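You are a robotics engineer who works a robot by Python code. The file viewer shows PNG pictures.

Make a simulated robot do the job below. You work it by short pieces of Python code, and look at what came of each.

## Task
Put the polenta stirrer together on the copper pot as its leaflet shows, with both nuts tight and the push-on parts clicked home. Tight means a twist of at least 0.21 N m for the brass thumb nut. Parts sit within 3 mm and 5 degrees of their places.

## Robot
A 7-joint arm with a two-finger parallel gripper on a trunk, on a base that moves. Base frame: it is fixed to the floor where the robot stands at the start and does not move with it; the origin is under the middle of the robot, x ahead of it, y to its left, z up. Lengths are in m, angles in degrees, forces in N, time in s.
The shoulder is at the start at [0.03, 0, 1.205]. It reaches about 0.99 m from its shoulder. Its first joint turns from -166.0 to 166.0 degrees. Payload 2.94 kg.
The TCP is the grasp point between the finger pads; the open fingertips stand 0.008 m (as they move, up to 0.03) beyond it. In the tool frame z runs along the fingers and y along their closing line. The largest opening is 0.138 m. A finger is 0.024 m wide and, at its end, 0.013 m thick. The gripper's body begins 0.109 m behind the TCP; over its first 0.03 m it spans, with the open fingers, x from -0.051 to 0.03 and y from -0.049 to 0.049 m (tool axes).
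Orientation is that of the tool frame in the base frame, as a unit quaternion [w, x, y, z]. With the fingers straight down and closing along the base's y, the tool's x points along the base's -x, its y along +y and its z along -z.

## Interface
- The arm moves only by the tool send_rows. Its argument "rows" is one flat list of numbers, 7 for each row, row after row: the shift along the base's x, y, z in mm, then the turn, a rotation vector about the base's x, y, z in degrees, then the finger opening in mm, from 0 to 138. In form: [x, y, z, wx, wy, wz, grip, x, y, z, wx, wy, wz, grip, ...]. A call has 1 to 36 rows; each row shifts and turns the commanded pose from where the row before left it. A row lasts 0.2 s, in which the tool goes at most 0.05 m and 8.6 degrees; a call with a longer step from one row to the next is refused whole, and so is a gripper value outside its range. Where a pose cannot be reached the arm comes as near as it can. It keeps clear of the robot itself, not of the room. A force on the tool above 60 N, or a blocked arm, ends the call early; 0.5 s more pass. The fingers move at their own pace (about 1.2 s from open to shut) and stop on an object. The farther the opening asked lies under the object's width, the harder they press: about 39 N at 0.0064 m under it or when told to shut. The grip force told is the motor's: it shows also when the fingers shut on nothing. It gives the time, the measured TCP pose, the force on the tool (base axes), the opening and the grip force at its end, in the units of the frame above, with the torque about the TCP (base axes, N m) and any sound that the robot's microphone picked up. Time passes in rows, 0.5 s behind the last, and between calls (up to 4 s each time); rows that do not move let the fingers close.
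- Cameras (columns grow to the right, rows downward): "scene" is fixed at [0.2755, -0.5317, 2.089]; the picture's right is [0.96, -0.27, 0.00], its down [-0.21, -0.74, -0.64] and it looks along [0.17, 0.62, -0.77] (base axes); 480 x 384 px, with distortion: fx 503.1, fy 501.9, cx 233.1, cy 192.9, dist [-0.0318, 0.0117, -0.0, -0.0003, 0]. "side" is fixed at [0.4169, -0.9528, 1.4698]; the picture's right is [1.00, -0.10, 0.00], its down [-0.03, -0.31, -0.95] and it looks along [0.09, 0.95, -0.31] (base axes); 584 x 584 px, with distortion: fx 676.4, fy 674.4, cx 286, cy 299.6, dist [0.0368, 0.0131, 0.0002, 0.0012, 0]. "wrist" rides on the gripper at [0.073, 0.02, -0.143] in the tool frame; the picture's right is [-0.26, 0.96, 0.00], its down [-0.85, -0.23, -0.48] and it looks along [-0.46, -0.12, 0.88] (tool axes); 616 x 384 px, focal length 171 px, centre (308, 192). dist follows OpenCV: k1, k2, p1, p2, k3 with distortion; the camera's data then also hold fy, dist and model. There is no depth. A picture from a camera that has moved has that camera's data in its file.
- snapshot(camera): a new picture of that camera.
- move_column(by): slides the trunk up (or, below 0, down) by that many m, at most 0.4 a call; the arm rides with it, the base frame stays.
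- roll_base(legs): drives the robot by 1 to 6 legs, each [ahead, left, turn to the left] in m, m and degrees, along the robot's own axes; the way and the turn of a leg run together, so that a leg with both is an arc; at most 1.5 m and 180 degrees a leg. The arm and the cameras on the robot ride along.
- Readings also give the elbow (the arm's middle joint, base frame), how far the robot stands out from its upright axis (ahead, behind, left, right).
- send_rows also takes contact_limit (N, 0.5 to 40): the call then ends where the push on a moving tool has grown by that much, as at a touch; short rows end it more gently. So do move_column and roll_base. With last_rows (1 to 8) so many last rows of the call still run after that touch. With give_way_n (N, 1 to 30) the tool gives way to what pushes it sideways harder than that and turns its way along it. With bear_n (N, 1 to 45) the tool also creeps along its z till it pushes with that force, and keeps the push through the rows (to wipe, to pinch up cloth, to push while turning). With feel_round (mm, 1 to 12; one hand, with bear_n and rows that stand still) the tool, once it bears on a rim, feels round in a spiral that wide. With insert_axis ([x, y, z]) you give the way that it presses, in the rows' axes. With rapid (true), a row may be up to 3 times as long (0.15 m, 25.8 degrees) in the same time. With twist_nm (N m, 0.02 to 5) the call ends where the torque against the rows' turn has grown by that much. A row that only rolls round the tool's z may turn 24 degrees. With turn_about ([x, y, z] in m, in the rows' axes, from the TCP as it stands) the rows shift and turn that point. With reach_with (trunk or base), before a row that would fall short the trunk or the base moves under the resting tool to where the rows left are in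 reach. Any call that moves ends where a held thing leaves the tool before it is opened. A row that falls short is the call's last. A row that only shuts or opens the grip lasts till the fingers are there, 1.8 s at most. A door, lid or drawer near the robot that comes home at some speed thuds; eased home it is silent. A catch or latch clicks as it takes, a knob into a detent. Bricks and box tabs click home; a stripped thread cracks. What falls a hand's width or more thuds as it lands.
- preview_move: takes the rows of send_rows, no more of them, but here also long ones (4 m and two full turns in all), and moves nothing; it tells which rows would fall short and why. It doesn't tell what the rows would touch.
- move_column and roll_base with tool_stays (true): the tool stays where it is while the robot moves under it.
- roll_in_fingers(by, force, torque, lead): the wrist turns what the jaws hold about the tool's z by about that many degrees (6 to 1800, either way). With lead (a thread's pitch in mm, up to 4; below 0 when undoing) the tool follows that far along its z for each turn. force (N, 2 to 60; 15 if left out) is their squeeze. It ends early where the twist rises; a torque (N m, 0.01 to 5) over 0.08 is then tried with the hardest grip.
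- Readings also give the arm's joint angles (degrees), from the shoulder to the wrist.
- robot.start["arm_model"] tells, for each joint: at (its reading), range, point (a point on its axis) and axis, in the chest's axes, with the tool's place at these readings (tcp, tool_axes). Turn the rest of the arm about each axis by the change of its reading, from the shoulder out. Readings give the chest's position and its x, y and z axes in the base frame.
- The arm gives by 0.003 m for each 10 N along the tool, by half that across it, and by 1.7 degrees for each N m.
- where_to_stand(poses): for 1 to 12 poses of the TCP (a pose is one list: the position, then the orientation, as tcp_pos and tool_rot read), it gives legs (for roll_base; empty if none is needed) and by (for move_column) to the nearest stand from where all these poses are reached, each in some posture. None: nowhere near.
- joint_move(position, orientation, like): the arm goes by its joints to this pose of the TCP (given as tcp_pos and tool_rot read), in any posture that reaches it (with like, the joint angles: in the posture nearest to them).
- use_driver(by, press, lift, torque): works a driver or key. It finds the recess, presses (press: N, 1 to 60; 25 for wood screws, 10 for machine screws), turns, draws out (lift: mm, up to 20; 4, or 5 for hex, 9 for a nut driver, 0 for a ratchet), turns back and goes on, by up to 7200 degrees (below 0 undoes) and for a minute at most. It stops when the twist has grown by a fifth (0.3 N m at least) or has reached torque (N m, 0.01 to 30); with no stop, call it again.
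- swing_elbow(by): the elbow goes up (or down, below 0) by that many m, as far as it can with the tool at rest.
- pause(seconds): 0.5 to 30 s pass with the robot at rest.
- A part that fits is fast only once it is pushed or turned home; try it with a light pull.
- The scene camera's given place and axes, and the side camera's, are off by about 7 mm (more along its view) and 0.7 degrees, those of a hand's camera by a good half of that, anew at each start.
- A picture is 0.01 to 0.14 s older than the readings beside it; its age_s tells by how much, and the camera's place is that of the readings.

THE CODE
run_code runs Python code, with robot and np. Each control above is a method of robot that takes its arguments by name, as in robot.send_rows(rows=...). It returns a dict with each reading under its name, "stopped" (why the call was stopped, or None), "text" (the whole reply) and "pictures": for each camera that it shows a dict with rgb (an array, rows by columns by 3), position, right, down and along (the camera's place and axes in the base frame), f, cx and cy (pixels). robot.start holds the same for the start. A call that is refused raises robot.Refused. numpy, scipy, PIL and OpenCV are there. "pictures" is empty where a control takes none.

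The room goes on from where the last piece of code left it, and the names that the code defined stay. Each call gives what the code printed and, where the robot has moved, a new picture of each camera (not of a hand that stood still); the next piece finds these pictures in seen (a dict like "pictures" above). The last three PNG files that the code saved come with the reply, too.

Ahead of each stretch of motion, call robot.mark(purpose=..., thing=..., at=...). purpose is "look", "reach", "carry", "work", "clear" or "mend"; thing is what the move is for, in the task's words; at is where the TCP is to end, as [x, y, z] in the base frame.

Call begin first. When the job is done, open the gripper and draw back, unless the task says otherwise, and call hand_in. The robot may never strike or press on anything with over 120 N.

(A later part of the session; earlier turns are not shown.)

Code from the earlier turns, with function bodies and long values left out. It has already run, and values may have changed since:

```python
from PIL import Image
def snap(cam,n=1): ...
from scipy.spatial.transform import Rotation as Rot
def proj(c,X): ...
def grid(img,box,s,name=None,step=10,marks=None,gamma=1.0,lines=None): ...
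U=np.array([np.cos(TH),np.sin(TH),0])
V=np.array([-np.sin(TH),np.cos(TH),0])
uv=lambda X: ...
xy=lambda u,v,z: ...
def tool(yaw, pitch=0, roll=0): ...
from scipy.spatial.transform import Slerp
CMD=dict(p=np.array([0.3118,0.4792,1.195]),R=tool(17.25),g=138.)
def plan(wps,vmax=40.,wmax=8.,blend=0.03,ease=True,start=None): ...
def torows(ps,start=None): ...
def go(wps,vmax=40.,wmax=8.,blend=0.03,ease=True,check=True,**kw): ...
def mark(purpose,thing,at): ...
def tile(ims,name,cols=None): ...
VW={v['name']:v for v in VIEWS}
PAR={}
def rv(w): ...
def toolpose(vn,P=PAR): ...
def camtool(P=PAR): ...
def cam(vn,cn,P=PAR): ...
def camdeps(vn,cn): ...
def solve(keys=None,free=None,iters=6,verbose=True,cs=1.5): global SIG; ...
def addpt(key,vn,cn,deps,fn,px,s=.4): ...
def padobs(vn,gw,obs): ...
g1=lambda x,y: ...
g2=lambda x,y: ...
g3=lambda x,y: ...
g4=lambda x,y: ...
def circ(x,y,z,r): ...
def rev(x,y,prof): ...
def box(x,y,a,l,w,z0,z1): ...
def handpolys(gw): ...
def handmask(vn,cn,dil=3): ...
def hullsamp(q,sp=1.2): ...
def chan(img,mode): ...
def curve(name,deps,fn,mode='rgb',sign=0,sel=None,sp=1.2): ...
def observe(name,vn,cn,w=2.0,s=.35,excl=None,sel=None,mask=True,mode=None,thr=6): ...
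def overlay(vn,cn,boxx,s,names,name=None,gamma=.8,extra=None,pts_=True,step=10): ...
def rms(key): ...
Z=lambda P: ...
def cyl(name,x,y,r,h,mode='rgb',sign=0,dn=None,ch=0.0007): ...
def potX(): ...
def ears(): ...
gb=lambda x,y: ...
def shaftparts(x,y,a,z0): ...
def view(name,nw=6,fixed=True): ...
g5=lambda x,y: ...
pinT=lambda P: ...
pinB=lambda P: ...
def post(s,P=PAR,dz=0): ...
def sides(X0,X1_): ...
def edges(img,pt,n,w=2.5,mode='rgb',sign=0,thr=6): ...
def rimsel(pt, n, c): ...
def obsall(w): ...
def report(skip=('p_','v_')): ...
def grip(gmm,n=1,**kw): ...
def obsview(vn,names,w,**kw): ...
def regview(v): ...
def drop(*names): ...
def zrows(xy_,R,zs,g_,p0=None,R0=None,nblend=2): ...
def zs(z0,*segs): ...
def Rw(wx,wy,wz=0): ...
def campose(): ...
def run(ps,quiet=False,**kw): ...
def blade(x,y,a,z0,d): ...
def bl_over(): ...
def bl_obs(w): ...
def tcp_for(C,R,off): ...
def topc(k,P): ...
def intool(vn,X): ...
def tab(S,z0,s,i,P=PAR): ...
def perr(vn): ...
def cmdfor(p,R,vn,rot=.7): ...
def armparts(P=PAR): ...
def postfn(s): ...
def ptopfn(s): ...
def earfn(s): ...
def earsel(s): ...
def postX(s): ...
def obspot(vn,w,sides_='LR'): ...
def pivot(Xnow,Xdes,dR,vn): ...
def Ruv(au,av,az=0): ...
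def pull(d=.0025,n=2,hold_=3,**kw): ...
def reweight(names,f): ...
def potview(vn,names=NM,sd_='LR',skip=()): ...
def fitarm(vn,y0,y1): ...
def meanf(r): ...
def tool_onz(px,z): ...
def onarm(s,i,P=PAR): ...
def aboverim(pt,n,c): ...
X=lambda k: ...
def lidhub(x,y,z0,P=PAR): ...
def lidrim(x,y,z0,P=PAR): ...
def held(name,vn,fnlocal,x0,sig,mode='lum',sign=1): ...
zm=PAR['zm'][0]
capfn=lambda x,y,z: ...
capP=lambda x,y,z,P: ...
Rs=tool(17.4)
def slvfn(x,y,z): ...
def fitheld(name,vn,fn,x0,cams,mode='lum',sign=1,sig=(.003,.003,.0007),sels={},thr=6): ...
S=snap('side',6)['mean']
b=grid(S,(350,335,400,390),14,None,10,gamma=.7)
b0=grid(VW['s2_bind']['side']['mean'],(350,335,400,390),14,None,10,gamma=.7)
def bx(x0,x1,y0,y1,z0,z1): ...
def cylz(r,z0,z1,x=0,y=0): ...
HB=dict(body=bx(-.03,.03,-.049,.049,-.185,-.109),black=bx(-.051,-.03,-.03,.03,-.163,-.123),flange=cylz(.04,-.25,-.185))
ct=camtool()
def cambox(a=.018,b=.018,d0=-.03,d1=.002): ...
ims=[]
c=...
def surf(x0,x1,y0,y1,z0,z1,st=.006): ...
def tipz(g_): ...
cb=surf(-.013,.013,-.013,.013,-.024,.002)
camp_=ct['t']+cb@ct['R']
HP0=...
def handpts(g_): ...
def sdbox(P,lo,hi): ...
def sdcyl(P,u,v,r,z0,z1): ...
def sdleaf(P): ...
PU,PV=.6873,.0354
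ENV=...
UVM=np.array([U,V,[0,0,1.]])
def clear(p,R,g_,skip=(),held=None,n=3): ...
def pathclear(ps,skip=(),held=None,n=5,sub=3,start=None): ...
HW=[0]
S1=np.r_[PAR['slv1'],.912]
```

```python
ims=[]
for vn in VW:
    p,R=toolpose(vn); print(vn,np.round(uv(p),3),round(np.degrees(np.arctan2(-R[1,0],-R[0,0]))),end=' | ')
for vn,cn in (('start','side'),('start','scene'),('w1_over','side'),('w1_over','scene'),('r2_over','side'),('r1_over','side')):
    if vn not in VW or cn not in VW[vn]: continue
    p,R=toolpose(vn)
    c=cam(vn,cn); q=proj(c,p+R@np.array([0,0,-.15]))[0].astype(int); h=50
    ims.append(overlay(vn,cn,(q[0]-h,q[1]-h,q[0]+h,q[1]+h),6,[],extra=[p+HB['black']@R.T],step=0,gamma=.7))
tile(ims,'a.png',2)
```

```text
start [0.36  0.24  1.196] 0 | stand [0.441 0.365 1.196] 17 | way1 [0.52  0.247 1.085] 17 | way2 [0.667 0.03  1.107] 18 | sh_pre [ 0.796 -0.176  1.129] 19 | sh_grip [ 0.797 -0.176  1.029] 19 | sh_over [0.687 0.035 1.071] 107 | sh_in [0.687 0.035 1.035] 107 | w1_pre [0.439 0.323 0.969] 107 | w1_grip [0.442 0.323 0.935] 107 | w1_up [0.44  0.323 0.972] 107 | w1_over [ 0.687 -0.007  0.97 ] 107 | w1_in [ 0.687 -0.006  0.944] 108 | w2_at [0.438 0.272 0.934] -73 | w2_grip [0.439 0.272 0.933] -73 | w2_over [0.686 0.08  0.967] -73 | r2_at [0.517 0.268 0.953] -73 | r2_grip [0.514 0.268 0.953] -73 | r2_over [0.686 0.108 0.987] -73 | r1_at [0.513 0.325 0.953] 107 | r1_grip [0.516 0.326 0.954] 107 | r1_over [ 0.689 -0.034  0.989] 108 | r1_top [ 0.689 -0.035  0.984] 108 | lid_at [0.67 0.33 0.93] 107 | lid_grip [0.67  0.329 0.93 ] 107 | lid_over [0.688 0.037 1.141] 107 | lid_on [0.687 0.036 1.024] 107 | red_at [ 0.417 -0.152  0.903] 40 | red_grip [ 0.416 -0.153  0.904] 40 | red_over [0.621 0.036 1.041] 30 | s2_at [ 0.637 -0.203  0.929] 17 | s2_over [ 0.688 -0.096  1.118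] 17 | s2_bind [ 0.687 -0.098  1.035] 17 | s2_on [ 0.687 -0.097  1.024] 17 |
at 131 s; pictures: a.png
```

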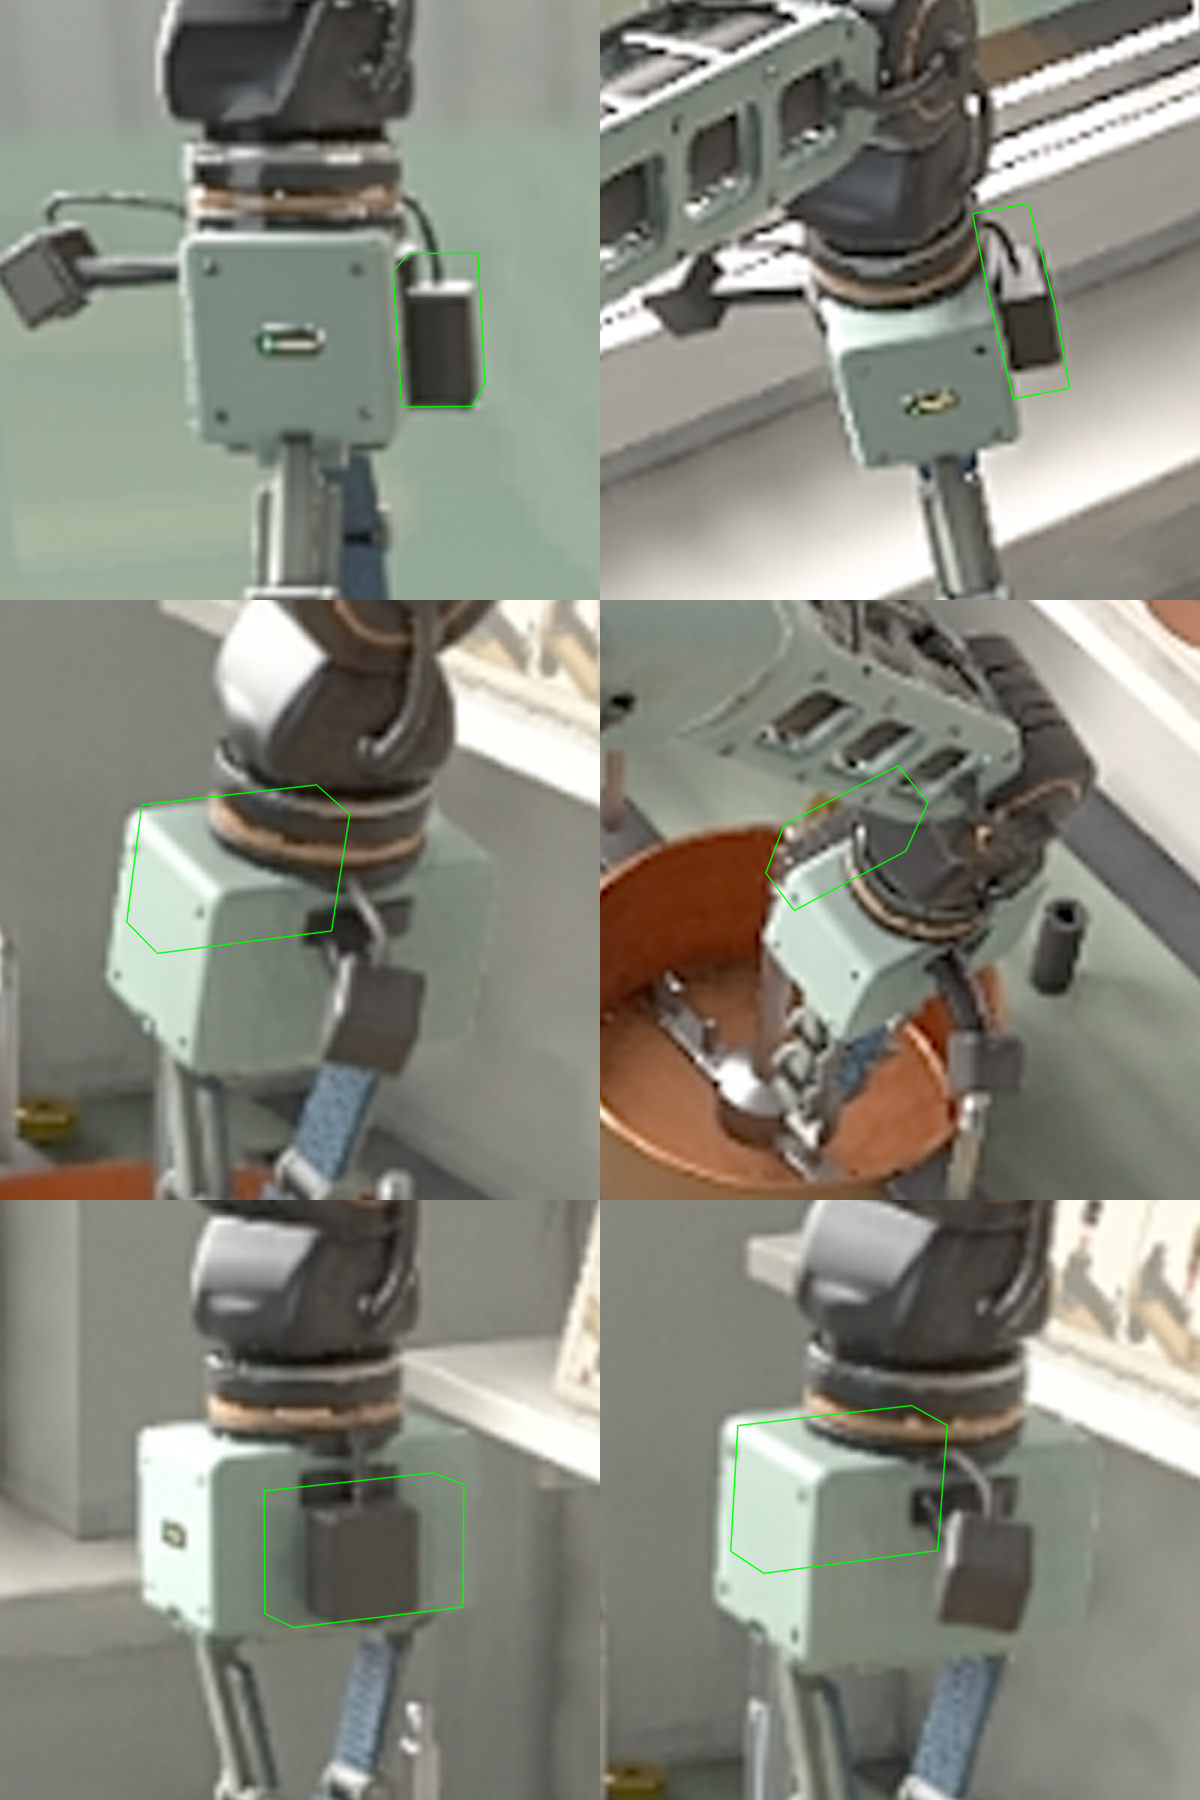

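```python
HP0['black']=np.vstack([surf(-.051,-.03,-.017,.017,-.157,-.119),surf(-.043,-.03,-.003,.003,-.18,-.157)])
S1=np.r_[PAR['slv1'],.913]
for yaw in (0,5,10,25,30,35,40):
    for pit in (21,23,25):
        R=tool(yaw,pit); p=tcp_for(S1,R,[0,0,.017]); print(yaw,pit,clear(p,R,38,n=4))
```

```text
0 21 [(5.3, 'black', 'shelf'), (10.2, 'body', 'shelf'), (19.0, 'flange', 'shelf'), (19.3, 'knuck', 'pot')]
0 23 [(6.6, 'black', 'shelf'), (16.4, 'body', 'shelf'), (16.6, 'knuck', 'pot'), (24.5, 'tips', 'mat')]
0 25 [(11.3, 'black', 'shelf'), (13.6, 'knuck', 'pot'), (22.6, 'body', 'shelf'), (24.3, 'tips', 'mat')]
5 21 [(5.3, 'black', 'shelf'), (14.9, 'body', 'shelf'), (20.7, 'flange', 'shelf'), (22.1, 'knuck', 'pot')]
5 23 [(7.7, 'black', 'shelf'), (19.2, 'knuck', 'pot'), (21.2, 'body', 'shelf'), (23.7, 'cam', 'lid')]
5 25 [(13.0, 'black', 'shelf'), (16.2, 'knuck', 'pot'), (19.5, 'cam', 'lid'), (24.3, 'tips', 'mat')]
10 21 [(5.3, 'black', 'shelf'), (19.5, 'body', 'shelf'), (21.1, 'cam', 'lid'), (21.6, 'cam', 'shaft')]
10 23 [(9.0, 'black', 'shelf'), (15.3, 'cam', 'lid'), (18.9, 'cam', 'shaft'), (20.9, 'knuck', 'pot')]
10 25 [(9.7, 'cam', 'lid'), (14.6, 'black', 'shelf'), (16.7, 'cam', 'shaft'), (17.9, 'knuck', 'pot')]
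25 21 [(5.3, 'black', 'shelf'), (14.2, 'cam', 'shaft'), (19.4, 'body', 'shelf'), (19.9, 'cam', 'lid')]
25 23 [(8.9, 'black', 'shelf'), (10.0, 'cam', 'shaft'), (13.7, 'cam', 'lid'), (17.7, 'knuck', 'pot')]
25 25 [(5.9, 'cam', 'shaft'), (7.5, 'cam', 'lid'), (14.5, 'black', 'shelf'), (14.7, 'knuck', 'pot')]
30 21 [(5.3, 'black', 'shelf'), (14.7, 'body', 'shelf'), (15.9, 'cam', 'shaft'), (17.1, 'knuck', 'pot')]
30 23 [(7.7, 'black', 'shelf'), (12.5, 'cam', 'shaft'), (14.4, 'knuck', 'pot'), (15.2, 'cam', 'lid')]
30 25 [(9.2, 'cam', 'lid'), (9.6, 'cam', 'shaft'), (11.7, 'knuck', 'pot'), (12.9, 'black', 'shelf')]
35 21 [(5.3, 'black', 'shelf'), (10.0, 'body', 'shelf'), (13.8, 'knuck', 'pot'), (18.9, 'flange', 'shelf')]
35 23 [(6.6, 'black', 'shelf'), (11.0, 'knuck', 'pot'), (16.2, 'body', 'shelf'), (19.6, 'cam', 'lid')]
35 25 [(8.3, 'knuck', 'pot'), (11.2, 'black', 'shelf'), (14.8, 'cam', 'lid'), (21.0, 'cam', 'shaft')]
40 21 [(5.3, 'black', 'shelf'), (5.8, 'body', 'shelf'), (11.0, 'knuck', 'pot'), (16.7, 'flange', 'shelf')]
40 23 [(6.0, 'black', 'shelf'), (8.3, 'knuck', 'pot'), (11.3, 'body', 'shelf'), (22.9, 'flange', 'shelf')]
40 25 [(5.6, 'knuck', 'pot'), (9.5, 'black', 'shelf'), (17.2, 'body', 'shelf'), (24.3, 'tips', 'mat')]
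at 131 s; pictures: none, as the robot has not moved
```

```python
R1=tool(6,25); pg=tcp_for(S1,R1,[0,0,.017]); ax=R1[:,2]
p0=CMD['p'].copy()
w1=[(p0+[0,0,.074],Rs,38),(pg-ax*.17,R1,38),(pg,R1,38)]
st=dict(CMD,g=38)
ps=plan(w1,vmax=35,blend=.025,start=st); print(len(ps),pathclear(ps,start=st,n=7))
print(robot.preview_move(rows=torows([(p0,Rs,38)]+ps))['text'])
```

```text
14 [(7.5, 0, 'knuck', 'postR'), (7.5, 0, 'tips', 'postR'), (13.2, 12, 'black', 'shelf'), (16.6, 10, 'knuck', 'pot'), (17.3, 13, 'cam', 'lid'), (18.6, 10, 'tips', 'pot'), (20.5, 11, 'cam', 'shaft')]
every row is in reach
at 131 s; pictures: scene, wrist, side
```

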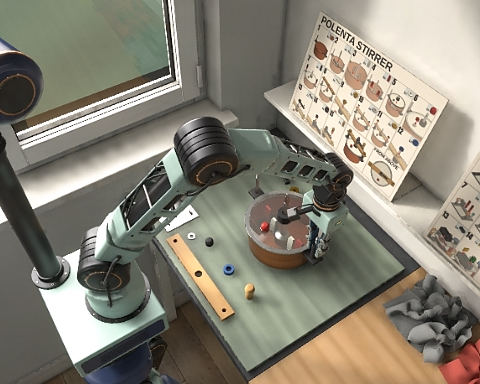

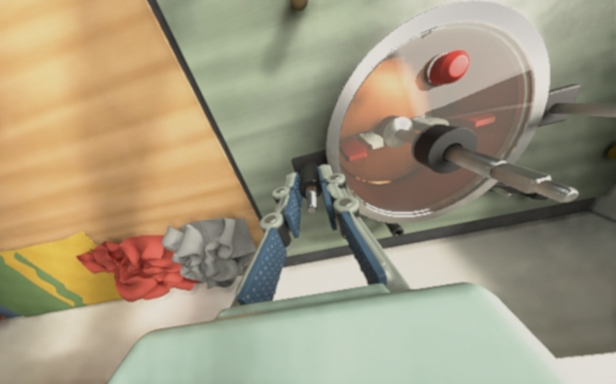

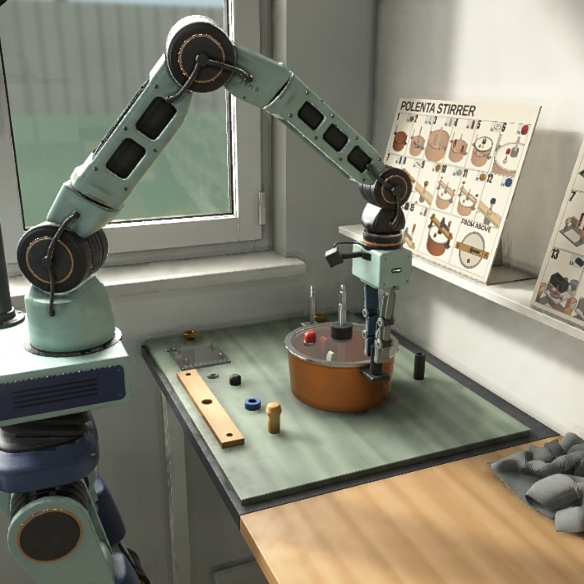

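```python
mark('clear','first sleeve',p0+[0,0,.074])
r=grip(38)
mark('reach','second sleeve',pg)
r=go([(p0+[0,0,.074],Rs,38),(pg-ax*.17,R1,38),(pg-ax*.045,R1,38)],vmax=35,blend=.025)
v=view('s1_pre',6)
Image.fromarray(overlay('s1_pre','wrist',(0,0,616,384),2,['slv1','earL','earR'],step=50)).save('a.png')
Image.fromarray(grid(v['side']['mean'],(270,170,470,400),5,None,20,gamma=.8)).save('b.png')
```

```text
stopped: None | clock: 131.4 | force: [-1.2, -0.5, 0.5] | ft_torque: [0.02, -0.05, -0.01] | grip_width: 0.0378 | gripper_force: 0.1 | joint angles: [28.6, 32.5, 18.6, 99.1, -12.8, 50.4, -4.6]
   >> mean force: [-0.02, 0.48, 0.11] / joints allow a turn about the tool's z of: [230.0, -200.0]
   tcp [0.6844 0.1124 1.0239] uvz [ 0.6867 -0.0974  1.0239] meas-cmd mm [ 0.5 -0.1 -0.1] deg [ 0.07  0.02 -0.07]
stopped: None | clock: 134.4 | force: [1.2, 0.2, 0.2] | ft_torque: [-0.03, -0.01, 0.03] | grip_width: 0.0378 | gripper_force: 0.1 | joint angles: [0.9, 42.2, 4.7, 95.6, -26.2, 19.6, 36.5]
   >> joints allow a turn about the tool's z of: [210.0, -240.0]
   tcp [0.7897 0.2773 0.9679] uvz [0.8365 0.0284 0.9679] meas-cmd mm [-0.7 -0.3 -1.3] deg [ 0.14  0.17 -0.28]
view s1_pre cam-derived tcp [0.7897 0.2773 0.9679] minus cmd mm [-0.7 -0.3 -1.3] deg [ 0.14  0.17 -0.28]
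at 134 s; pictures: scene, wrist, side, a.png, b.png
```

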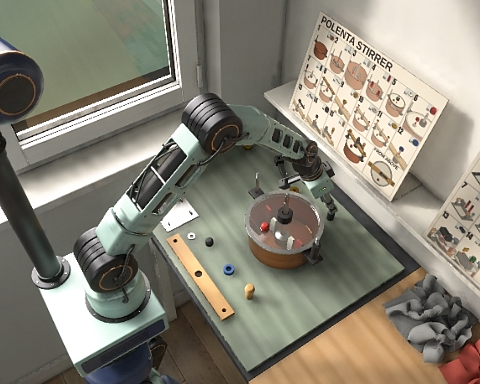

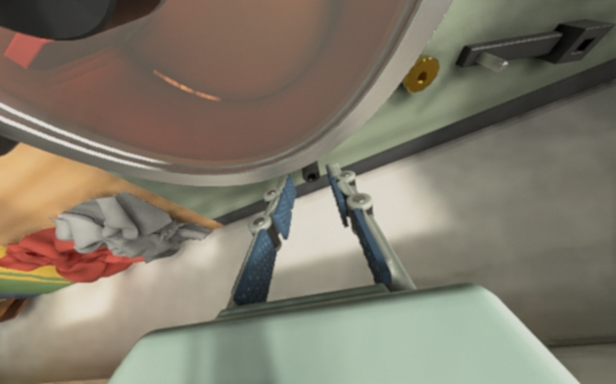

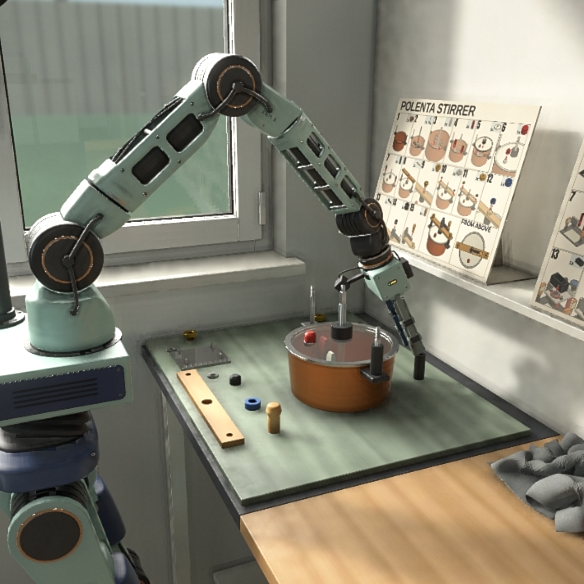

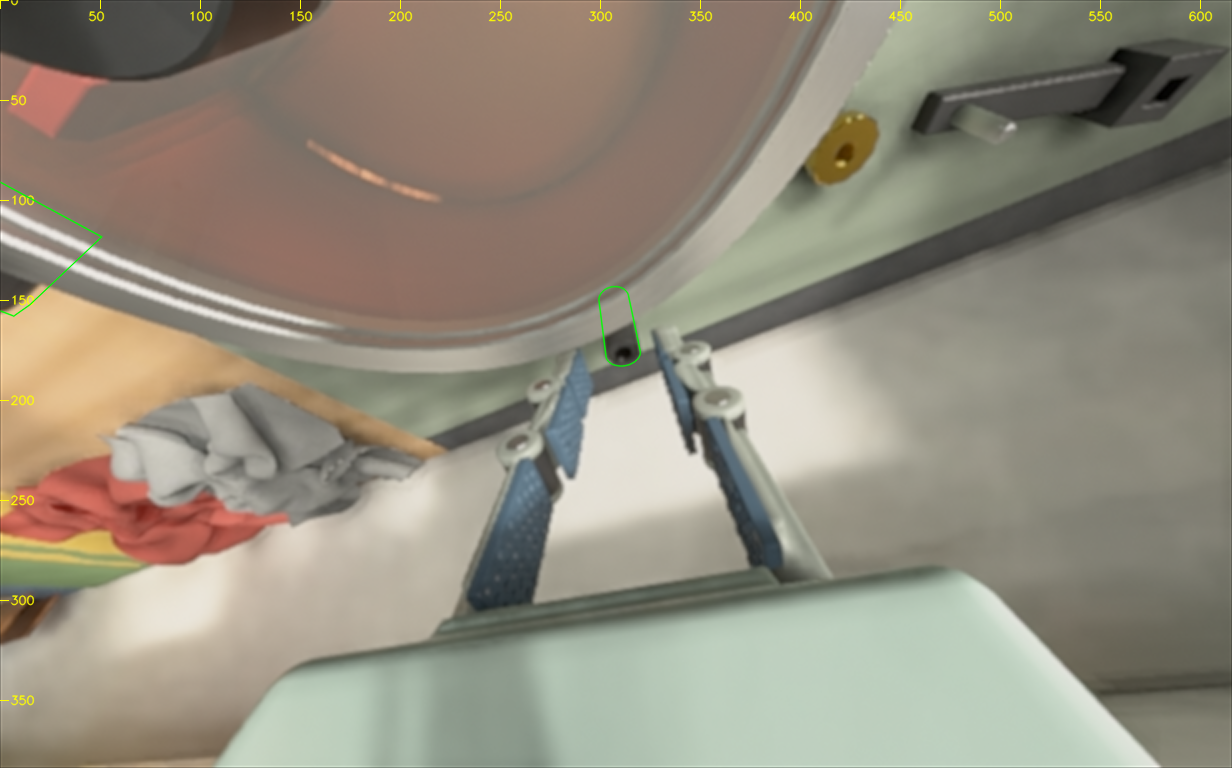

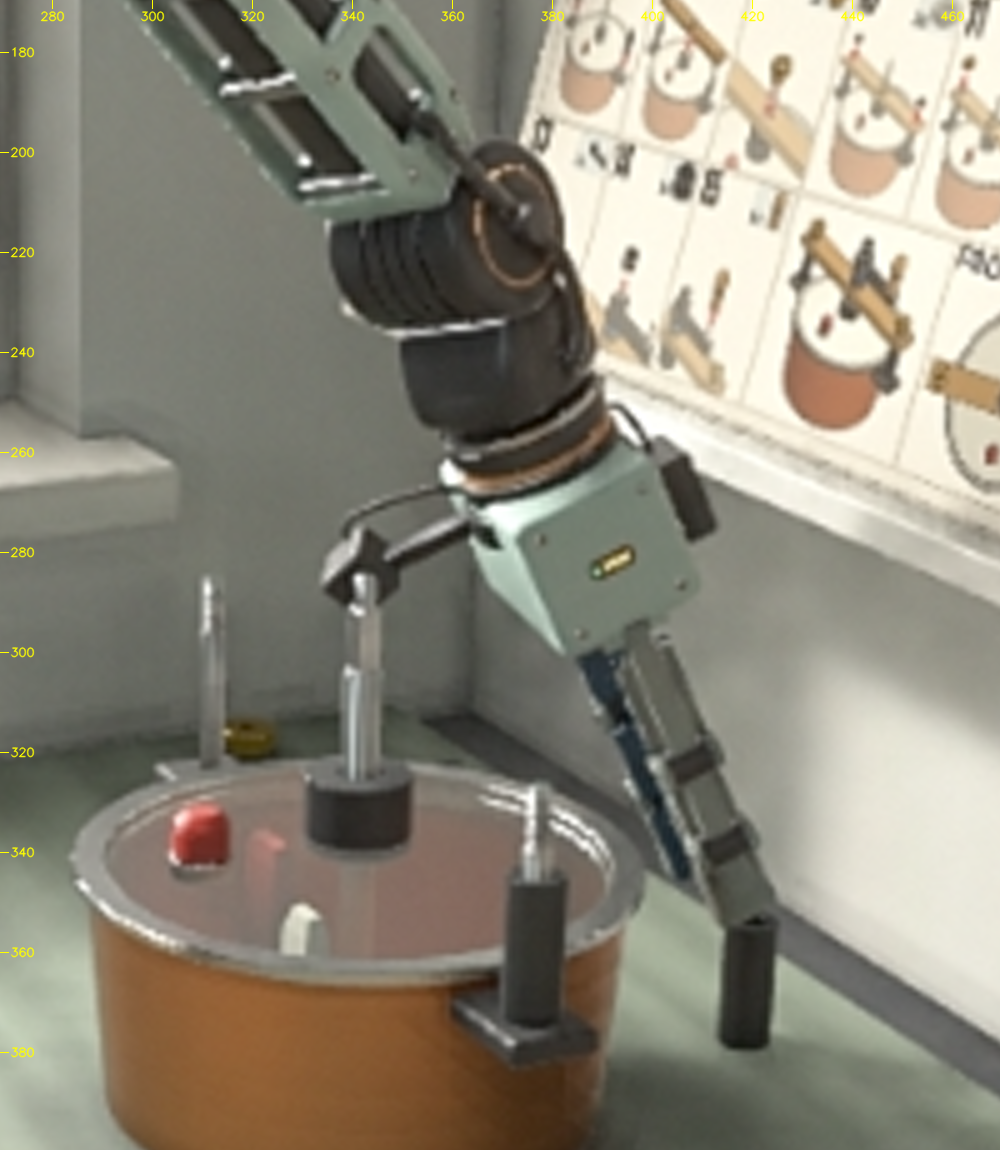

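```python
c=cam('s1_pre','wrist')
hole=circ(*PAR['slv1'],zm+.0541,.0055)
a=overlay('s1_pre','wrist',(285,150,340,200),14,['slv1'],extra=[hole],step=10,gamma=.6)
b=overlay('s1_pre','side',(395,335,445,385),14,['slv1'],extra=[hole],step=10,gamma=.6)
tile([a,b],'a.png')
Image.fromarray(grid(v['wrist']['mean'],(390,0,616,110),6,None,10,gamma=.7)).save('b.png')
```

```text
at 134 s; pictures: a.png, b.png
```

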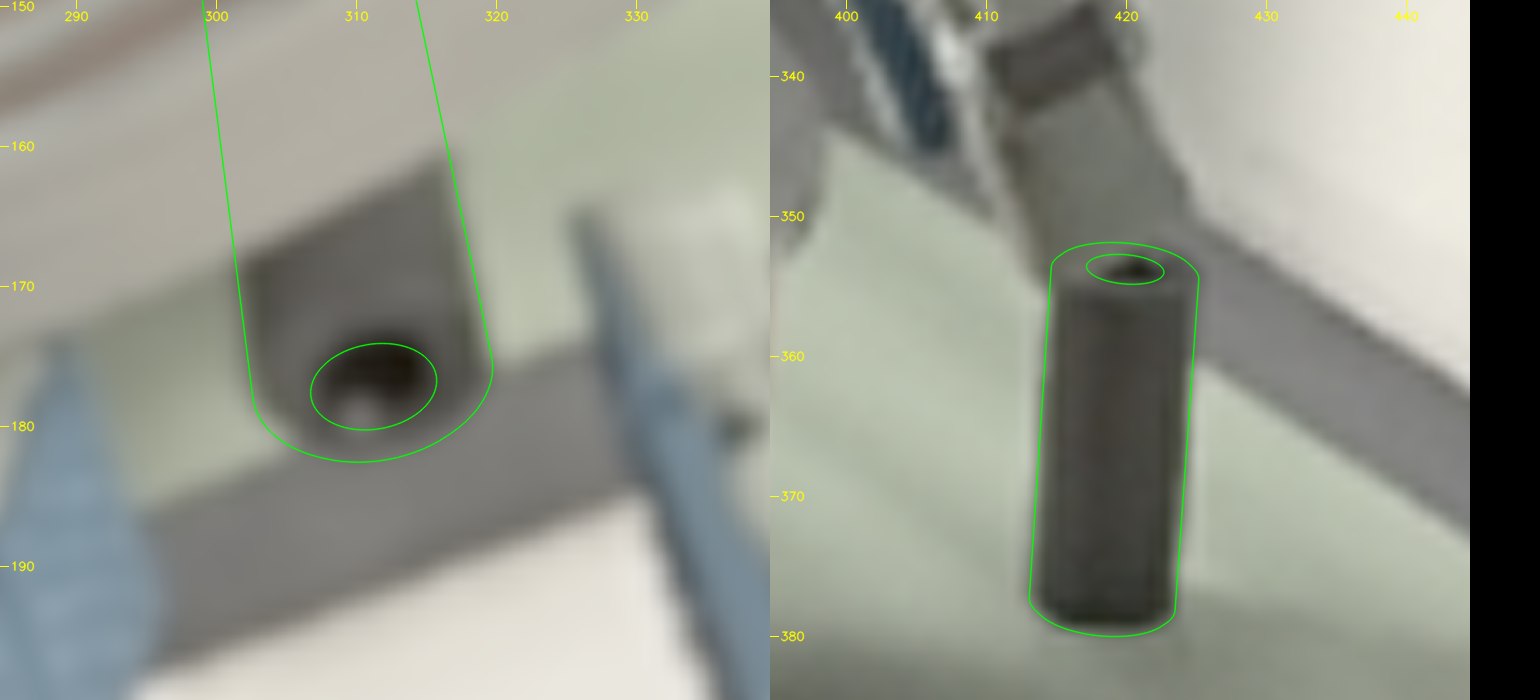

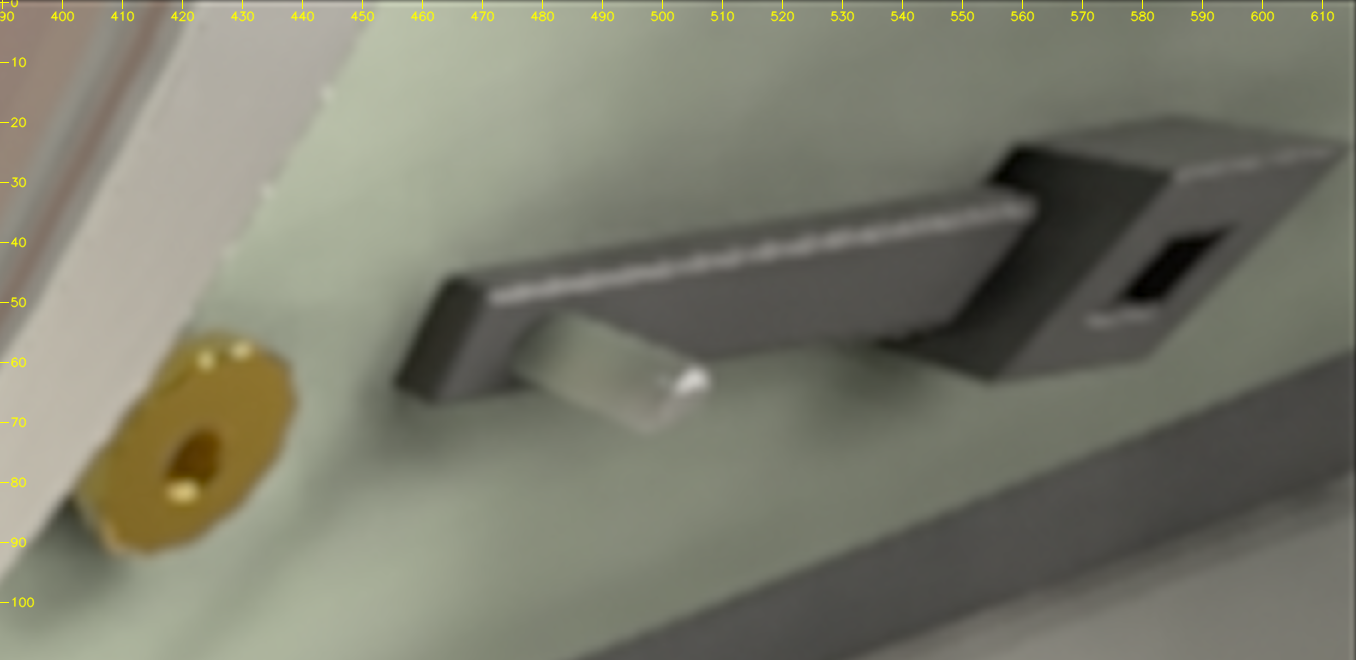

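```python
pg2=pg+np.array([.0005,.0002,.001])
r=go([(pg2,R1,38)],vmax=15)
print(meanf(r))
if not r['stopped'] and np.linalg.norm(r['force'])<4:
    r=grip(0)
    v=view('s1_grip',6)
    a=overlay('s1_grip','wrist',(275,150,355,230),9,['slv1'],extra=[hole],step=10,gamma=.6)
    b=overlay('s1_grip','side',(380,310,460,390),9,['slv1'],extra=[hole],step=10,gamma=.6)
    tile([a,b],'a.png')
```

```text
stopped: None | clock: 135.7 | force: [-0.1, 0.0, 0.0] | ft_torque: [-0.01, 0.03, -0.01] | grip_width: 0.0378 | gripper_force: 0.0 | joint angles: [0.4, 48.6, 3.5, 90.9, -26.5, 17.8, 36.6]
   >> joints allow a turn about the tool's z of: [210.0, -240.0]
   tcp [0.8096 0.2814 0.9282] uvz [0.8567 0.0264 0.9282] meas-cmd mm [-0.2  1.6 -1.2] deg [ 0.22  0.14 -0.3 ]
[-0.1  0.   0. ]
stopped: None | clock: 136.5 | force: [0.2, -0.4, -0.1] | ft_torque: [0.01, 0.0, 0.0] | grip_width: 0.0218 | gripper_force: 39.1 | joint angles: [0.4, 48.7, 3.5, 90.8, -26.5, 17.8, 36.5]
   >> mean force: [-0.29, -0.12, 0.2] / joints allow a turn about the tool's z of: [210.0, -240.0]
   tcp [0.81   0.2813 0.9285] uvz [0.857  0.0262 0.9285] meas-cmd mm [ 0.1  1.5 -0.9] deg [ 0.22  0.12 -0.3 ]
view s1_grip cam-derived tcp [0.81   0.2813 0.9285] minus cmd mm [ 0.1  1.5 -0.9] deg [ 0.22  0.12 -0.3 ]
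at 137 s; pictures: scene, wrist, side, a.png
```

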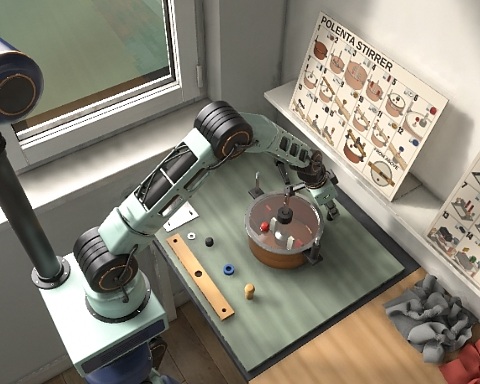

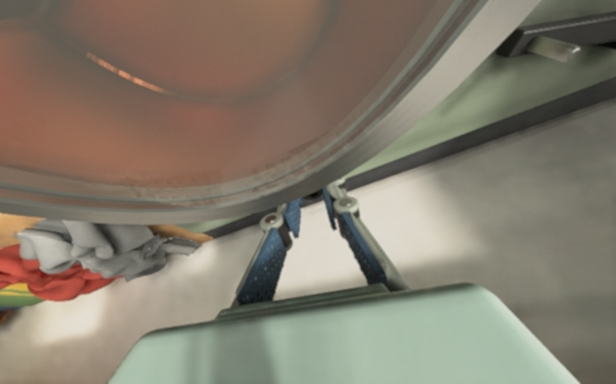

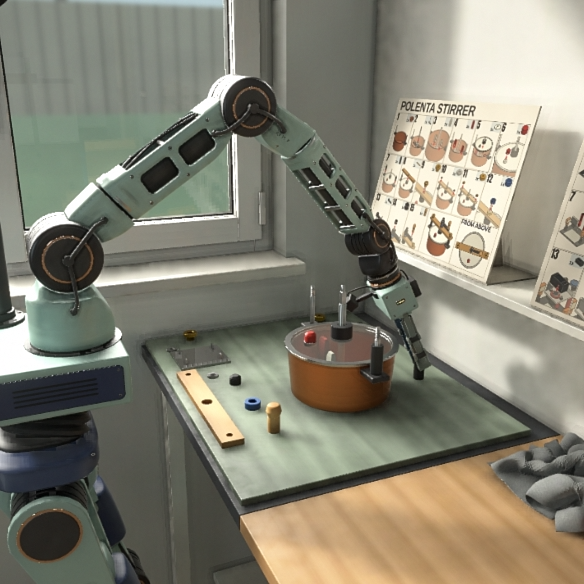

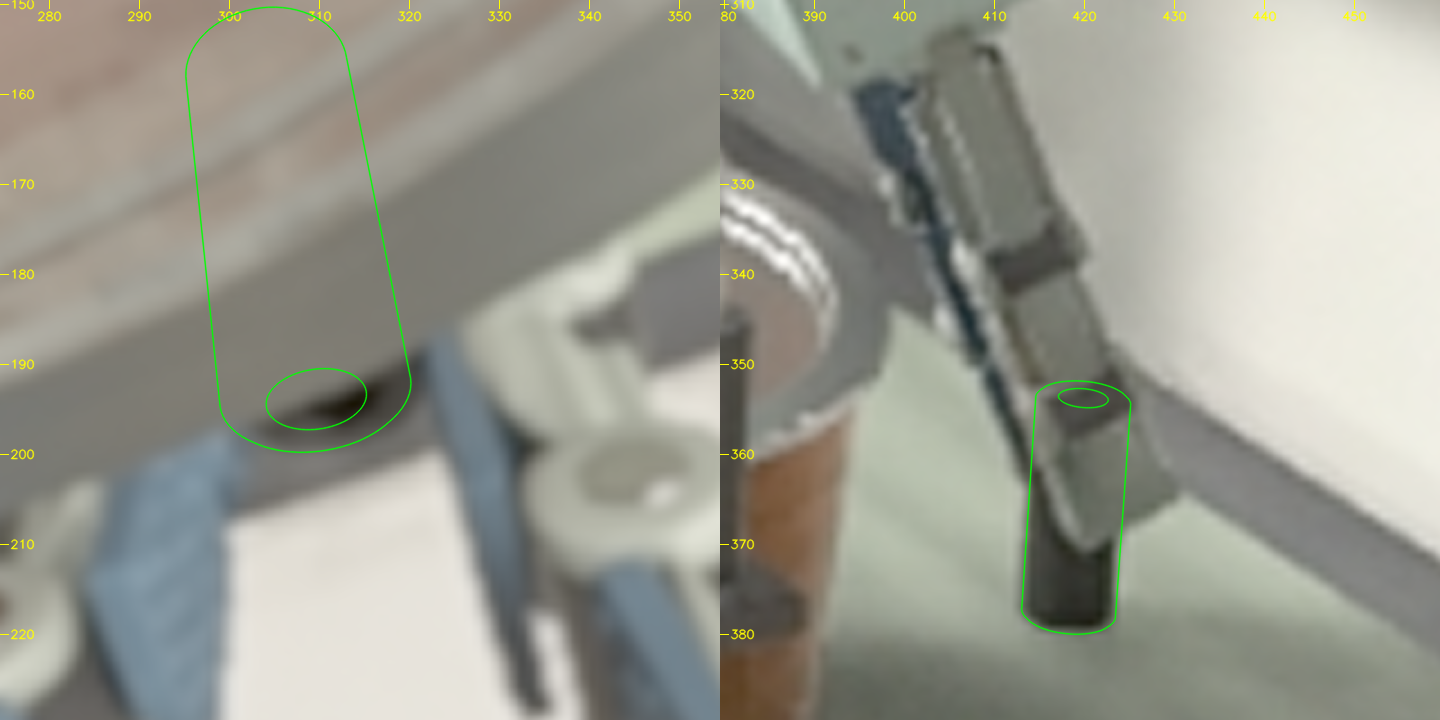

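```python
off=intool('s1_grip',np.r_[PAR['slv1'],zm]); off[1]=0; print(off)
pt,Rt=toolpose('s1_grip')
held=(rev(*PAR['slv1'],[(.0105,z) for z in np.linspace(zm+.0005,zm+.054,8)])[::3]-pt)@Rt
tgt=tcp_for(np.r_[post(1)[:2],1.061],R1,off)
p0=CMD['p'].copy()
w=[(p0-ax*.035+[0,0,.005],R1,0),(xy(.80,.06,1.065),R1,0),(xy(.74,.13,1.135),R1,0),(tgt+[0,0,.004],R1,0),(tgt,R1,0)]
w=[(p0-ax*.05+[0,0,.003],R1,0),(xy(.795,.05,1.08),R1,0),(tgt+xy(.03,-.025,.018),R1,0),(tgt,R1,0)]
ps=plan(w,vmax=30,blend=.03); HW[0]=21.5; print(len(ps),pathclear(ps,held=held,n=7,skip=[('held','mat')]))
print(robot.preview_move(rows=torows(ps))['text'])
```

```text
[0.0181 0.     0.0541]
14 [(8.1, 13, 'held', 'postL'), (10.1, 4, 'held', 'pot'), (11.5, 1, 'black', 'shelf'), (17.6, 0, 'knuck', 'pot'), (18.9, 0, 'cam', 'lid'), (21.3, 3, 'tips', 'pot'), (21.8, 2, 'cam', 'shaft')]
every row is in reach
at 137 s; pictures: scene, wrist, side
```

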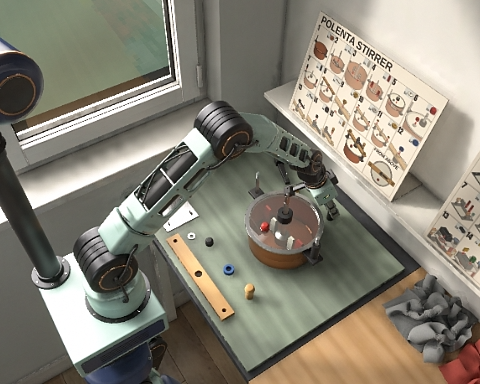

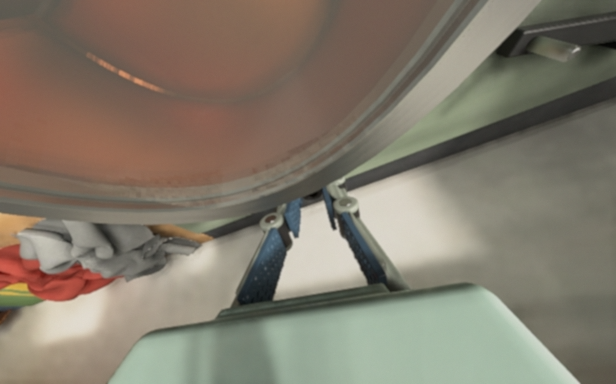

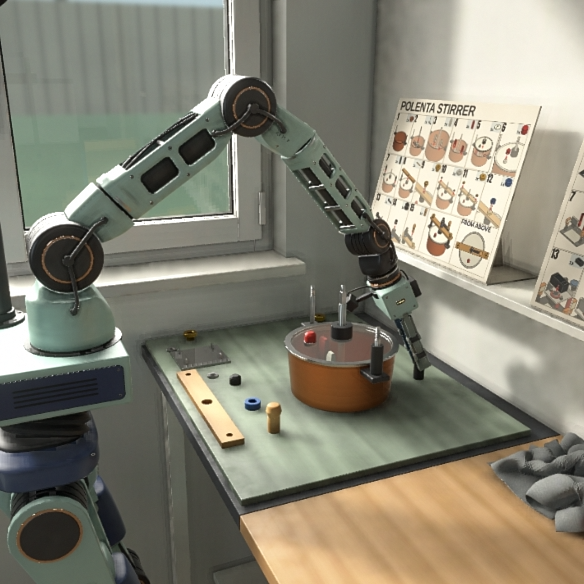

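```python
w=[(p0-ax*.05+[0,0,.001],R1,0),(xy(.798,.075,1.085),R1,0),(tgt+xy(.03,-.025,.018),R1,0),(tgt,R1,0)]
ps=plan(w,vmax=30,blend=.03); print(len(ps),pathclear(ps,held=held,n=5,skip=[('held','mat')]))
mark('carry','second sleeve',tgt-[0,0,.094])
r=go(w,vmax=30,blend=.03)
v=view('s1_over',6)
X=slvfn(*(toolpose('s1_over')[0]+toolpose('s1_over')[1]@off))
Image.fromarray(overlay('s1_over','wrist',(0,0,616,384),2,['earL','earR','postL'],extra=[X],step=50)).save('a.png')
a=overlay('s1_over','wrist',(265,110,355,210),8,['postL','ptopL'],extra=[X],step=10,gamma=.7)
b=overlay('s1_over','side',(280,235,345,310),10,['postL','ptopL'],extra=[X],step=10,gamma=.7)
tile([a,b],'b.png')
```

```text
13 [(8.1, 12, 'held', 'postL'), (12.1, 1, 'black', 'shelf'), (13.9, 4, 'held', 'pot'), (17.5, 0, 'knuck', 'pot'), (19.0, 0, 'cam', 'lid')]
stopped: None | clock: 139.5 | force: [0.3, 0.4, -1.1] | ft_torque: [-0.01, 0.01, 0.03] | grip_width: 0.0218 | gripper_force: 39.2 | joint angles: [-15.7, 12.1, 9.2, 115.9, -29.1, 34.9, 57.5]
   >> joints allow a turn about the tool's z of: [120.0, -260.0]
   tcp [0.6003 0.3652 1.1177] uvz [0.682  0.169  1.1177] meas-cmd mm [0.4 0.4 0.1] deg [ 0.12  0.12 -0.29]
view s1_over cam-derived tcp [0.6003 0.3652 1.1177] minus cmd mm [0.4 0.4 0.1] deg [ 0.12  0.12 -0.29]
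at 140 s; pictures: scene, wrist, side, a.png, b.png
```

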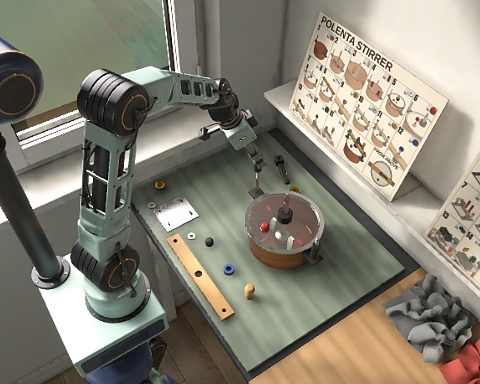

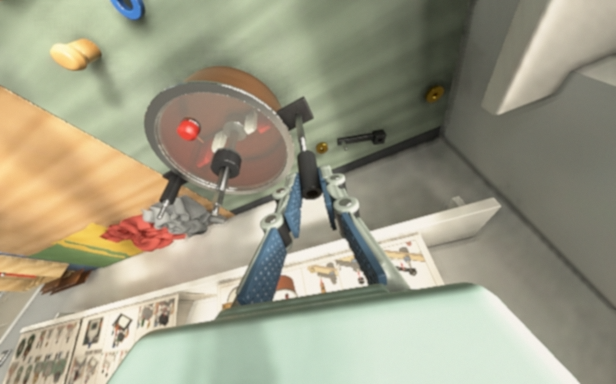

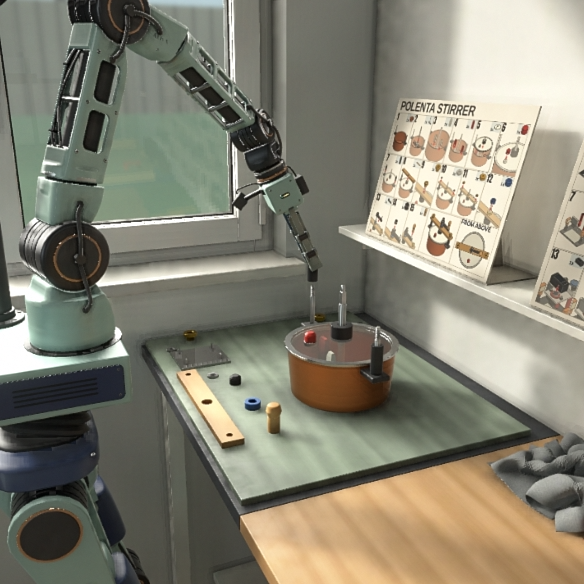

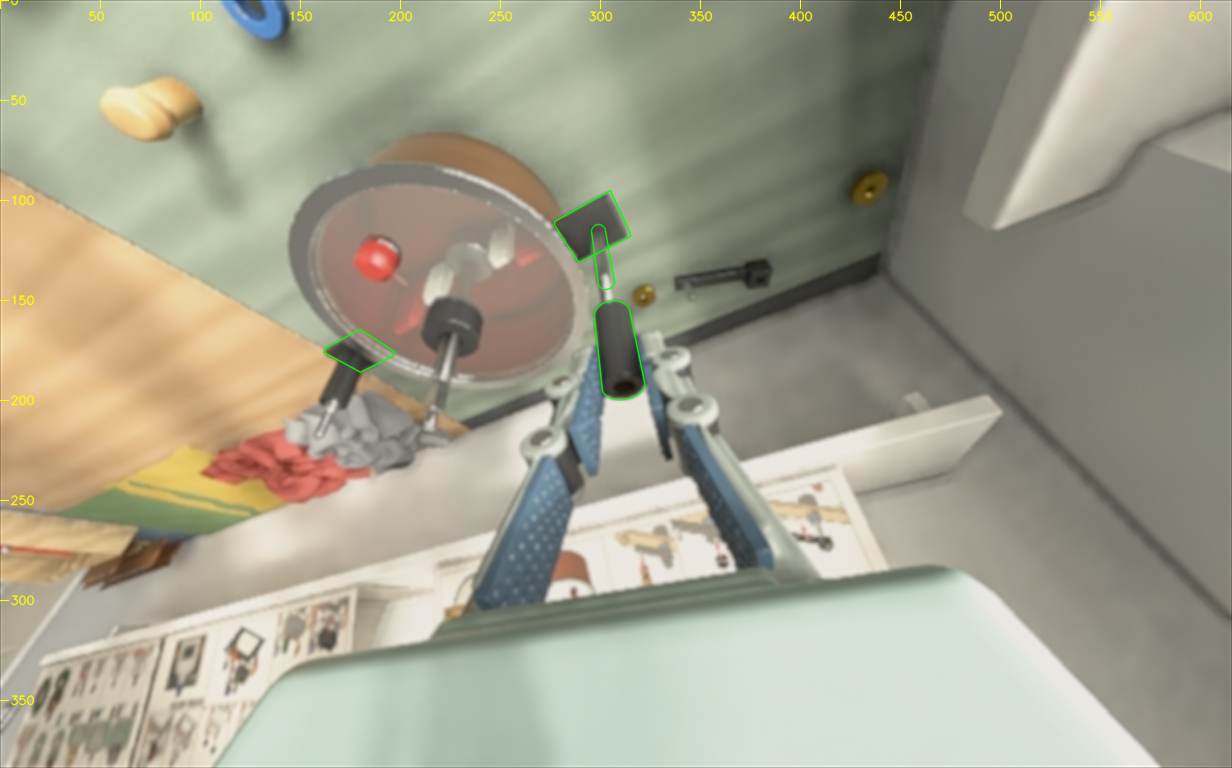

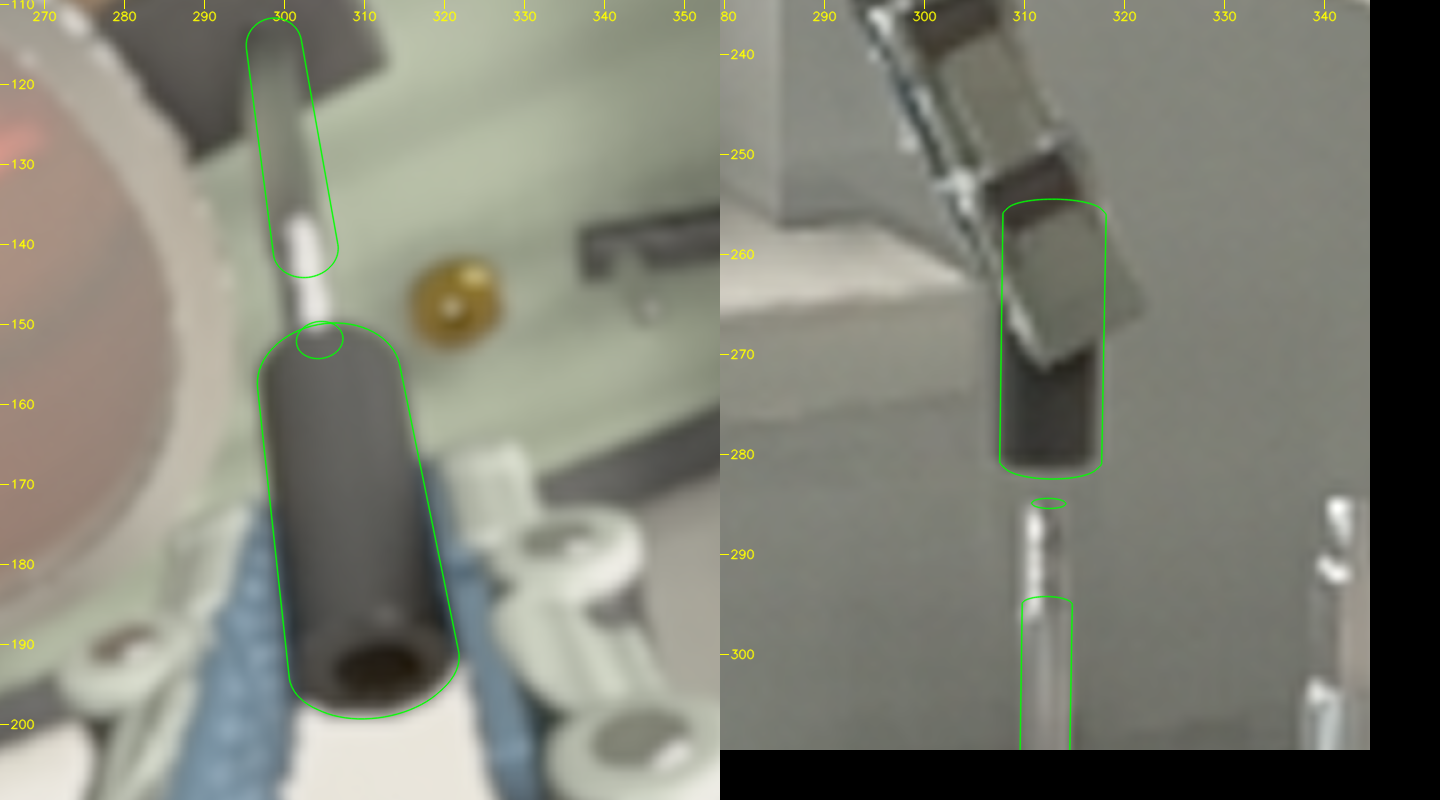

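```python
potview('s1_over',names=[],sd_='L')
pt,Rt=toolpose('s1_over'); x0=pt+Rt@off
print('pred',uv(x0),'post',uv(post(1)))
sel_side=lambda p,n,c:(p[:,1]>272)|((p[:,0]<309)&(p[:,1]>268))
sel_w=lambda p,n,c:(p[:,1]<166)
for cams in (['wrist'],['side'],['wrist','side']):
    xs=fitheld('sh_','s1_over',slvfn,x0,cams,sels=dict(side=sel_side,wrist=sel_w))
# post in the side picture
S=snap('side',8)['mean'].mean(2)
print(np.round(S[274:279,303:323].mean(0))); print(np.round(S[298:312,303:323].mean(0)))
c=cam('s1_over','side'); print(proj(c,[np.r_[post(1)[:2],z] for z in (1.07,1.01)]))
```

```text
view corr [ 0.0013  0.0001  0.0009 -0.0003  0.0013  0.0001] tool [0.6822 0.1706 1.1178]
pred [0.6885 0.1695 1.0611] post [0.6878 0.1675 1.0529]
sh_ ['wrist'] [0.6878 0.1697 1.0618] [0.51 0.08 0.62]
sh_ ['side'] [0.6895 0.1721 1.0615] [0.31 1.85 0.56]
sh_ ['wrist', 'side'] [0.688  0.1697 1.0618] [0.14 0.08 0.19]
[92. 92. 92. 95. 74. 46. 35. 28. 27. 27. 29. 30. 30. 33. 59. 95. 93. 92. 92. 91.]
[ 77.  77.  77.  77.  76.  75.  75.  88.  98. 112. 100. 104.  75.  73.  75.  75.  76.  76.  76.  76.]
[[312.4962 276.9265]
 [312.0793 304.4108]]
at 140 s; pictures: none, as the robot has not moved
```

```python
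thr=rev(*post(1)[:2],[(.004,1.031),(.004,1.053)])
a=overlay('s1_over','wrist',(272,90,332,170),10,['postL','earL'],extra=[slvfn(*xs),thr],step=10,gamma=.8)
b=grid(VW['s1_over']['wrist']['mean'],(272,90,332,170),10,None,10,gamma=.8)
tile([a,b],'a.png')
W=VW['s1_over']['wrist']['mean']; c=cam('s1_over','wrist')
for y in (118,126,132,140,146):
    print(y,np.round(W[y,292:312,1]-.5*(W[y,292:312,0]+W[y,292:312,2])).astype(int),np.round(W[y,292:312].mean(1)).astype(int))
print(proj(c,[np.r_[post(1)[:2],z] for z in np.arange(.97,1.055,.01)]))
```

```text
118 [1 1 2 4 5 6 6 7 6 4 3 1 0 0 0 1 2 3 5 7] [52 52 51 55 65 72 74 74 78 75 62 56 58 61 62 64 64 64 66 76]
126 [ 2  3  4  6  8  9  9  9 10 10 12 15 17 19 19 19 18 18 18 18] [ 42  41  46  69  94 102 100  96  93  93 107 132 145 146 145 144 143 142 142 141]
132 [14 14 14 13 12 10  8  7  7  7  8 10 13 16 17 18 18 18 19 19] [127 126 126 125 119 106  97  92  87  85  87  96 118 136 140 142 143 145 148 150]
140 [ 9 12 14 15 14 12  8  5  3  2  1  2  5 10 14 17 18 18 18 18] [135 134 137 139 141 130 100  76  91 145 200 213 186 150 145 152 152 150 147 146]
146 [ 6  9 12 15 17 17 15 12  8  5  2  2  3  6 11 14 16 17 16 16] [155 154 148 144 143 145 141 119  88  86 140 198 211 187 156 142 138 136 133 129]
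[[297.7426 116.271 ]
 [298.2798 119.8645]
 [298.8437 123.6364]
 [299.4363 127.6001]
 [300.0598 131.7707]
 [300.7167 136.1649]
 [301.4098 140.8011]
 [302.1422 145.6999]
 [302.9173 150.8842]]
at 140 s; pictures: a.png
```

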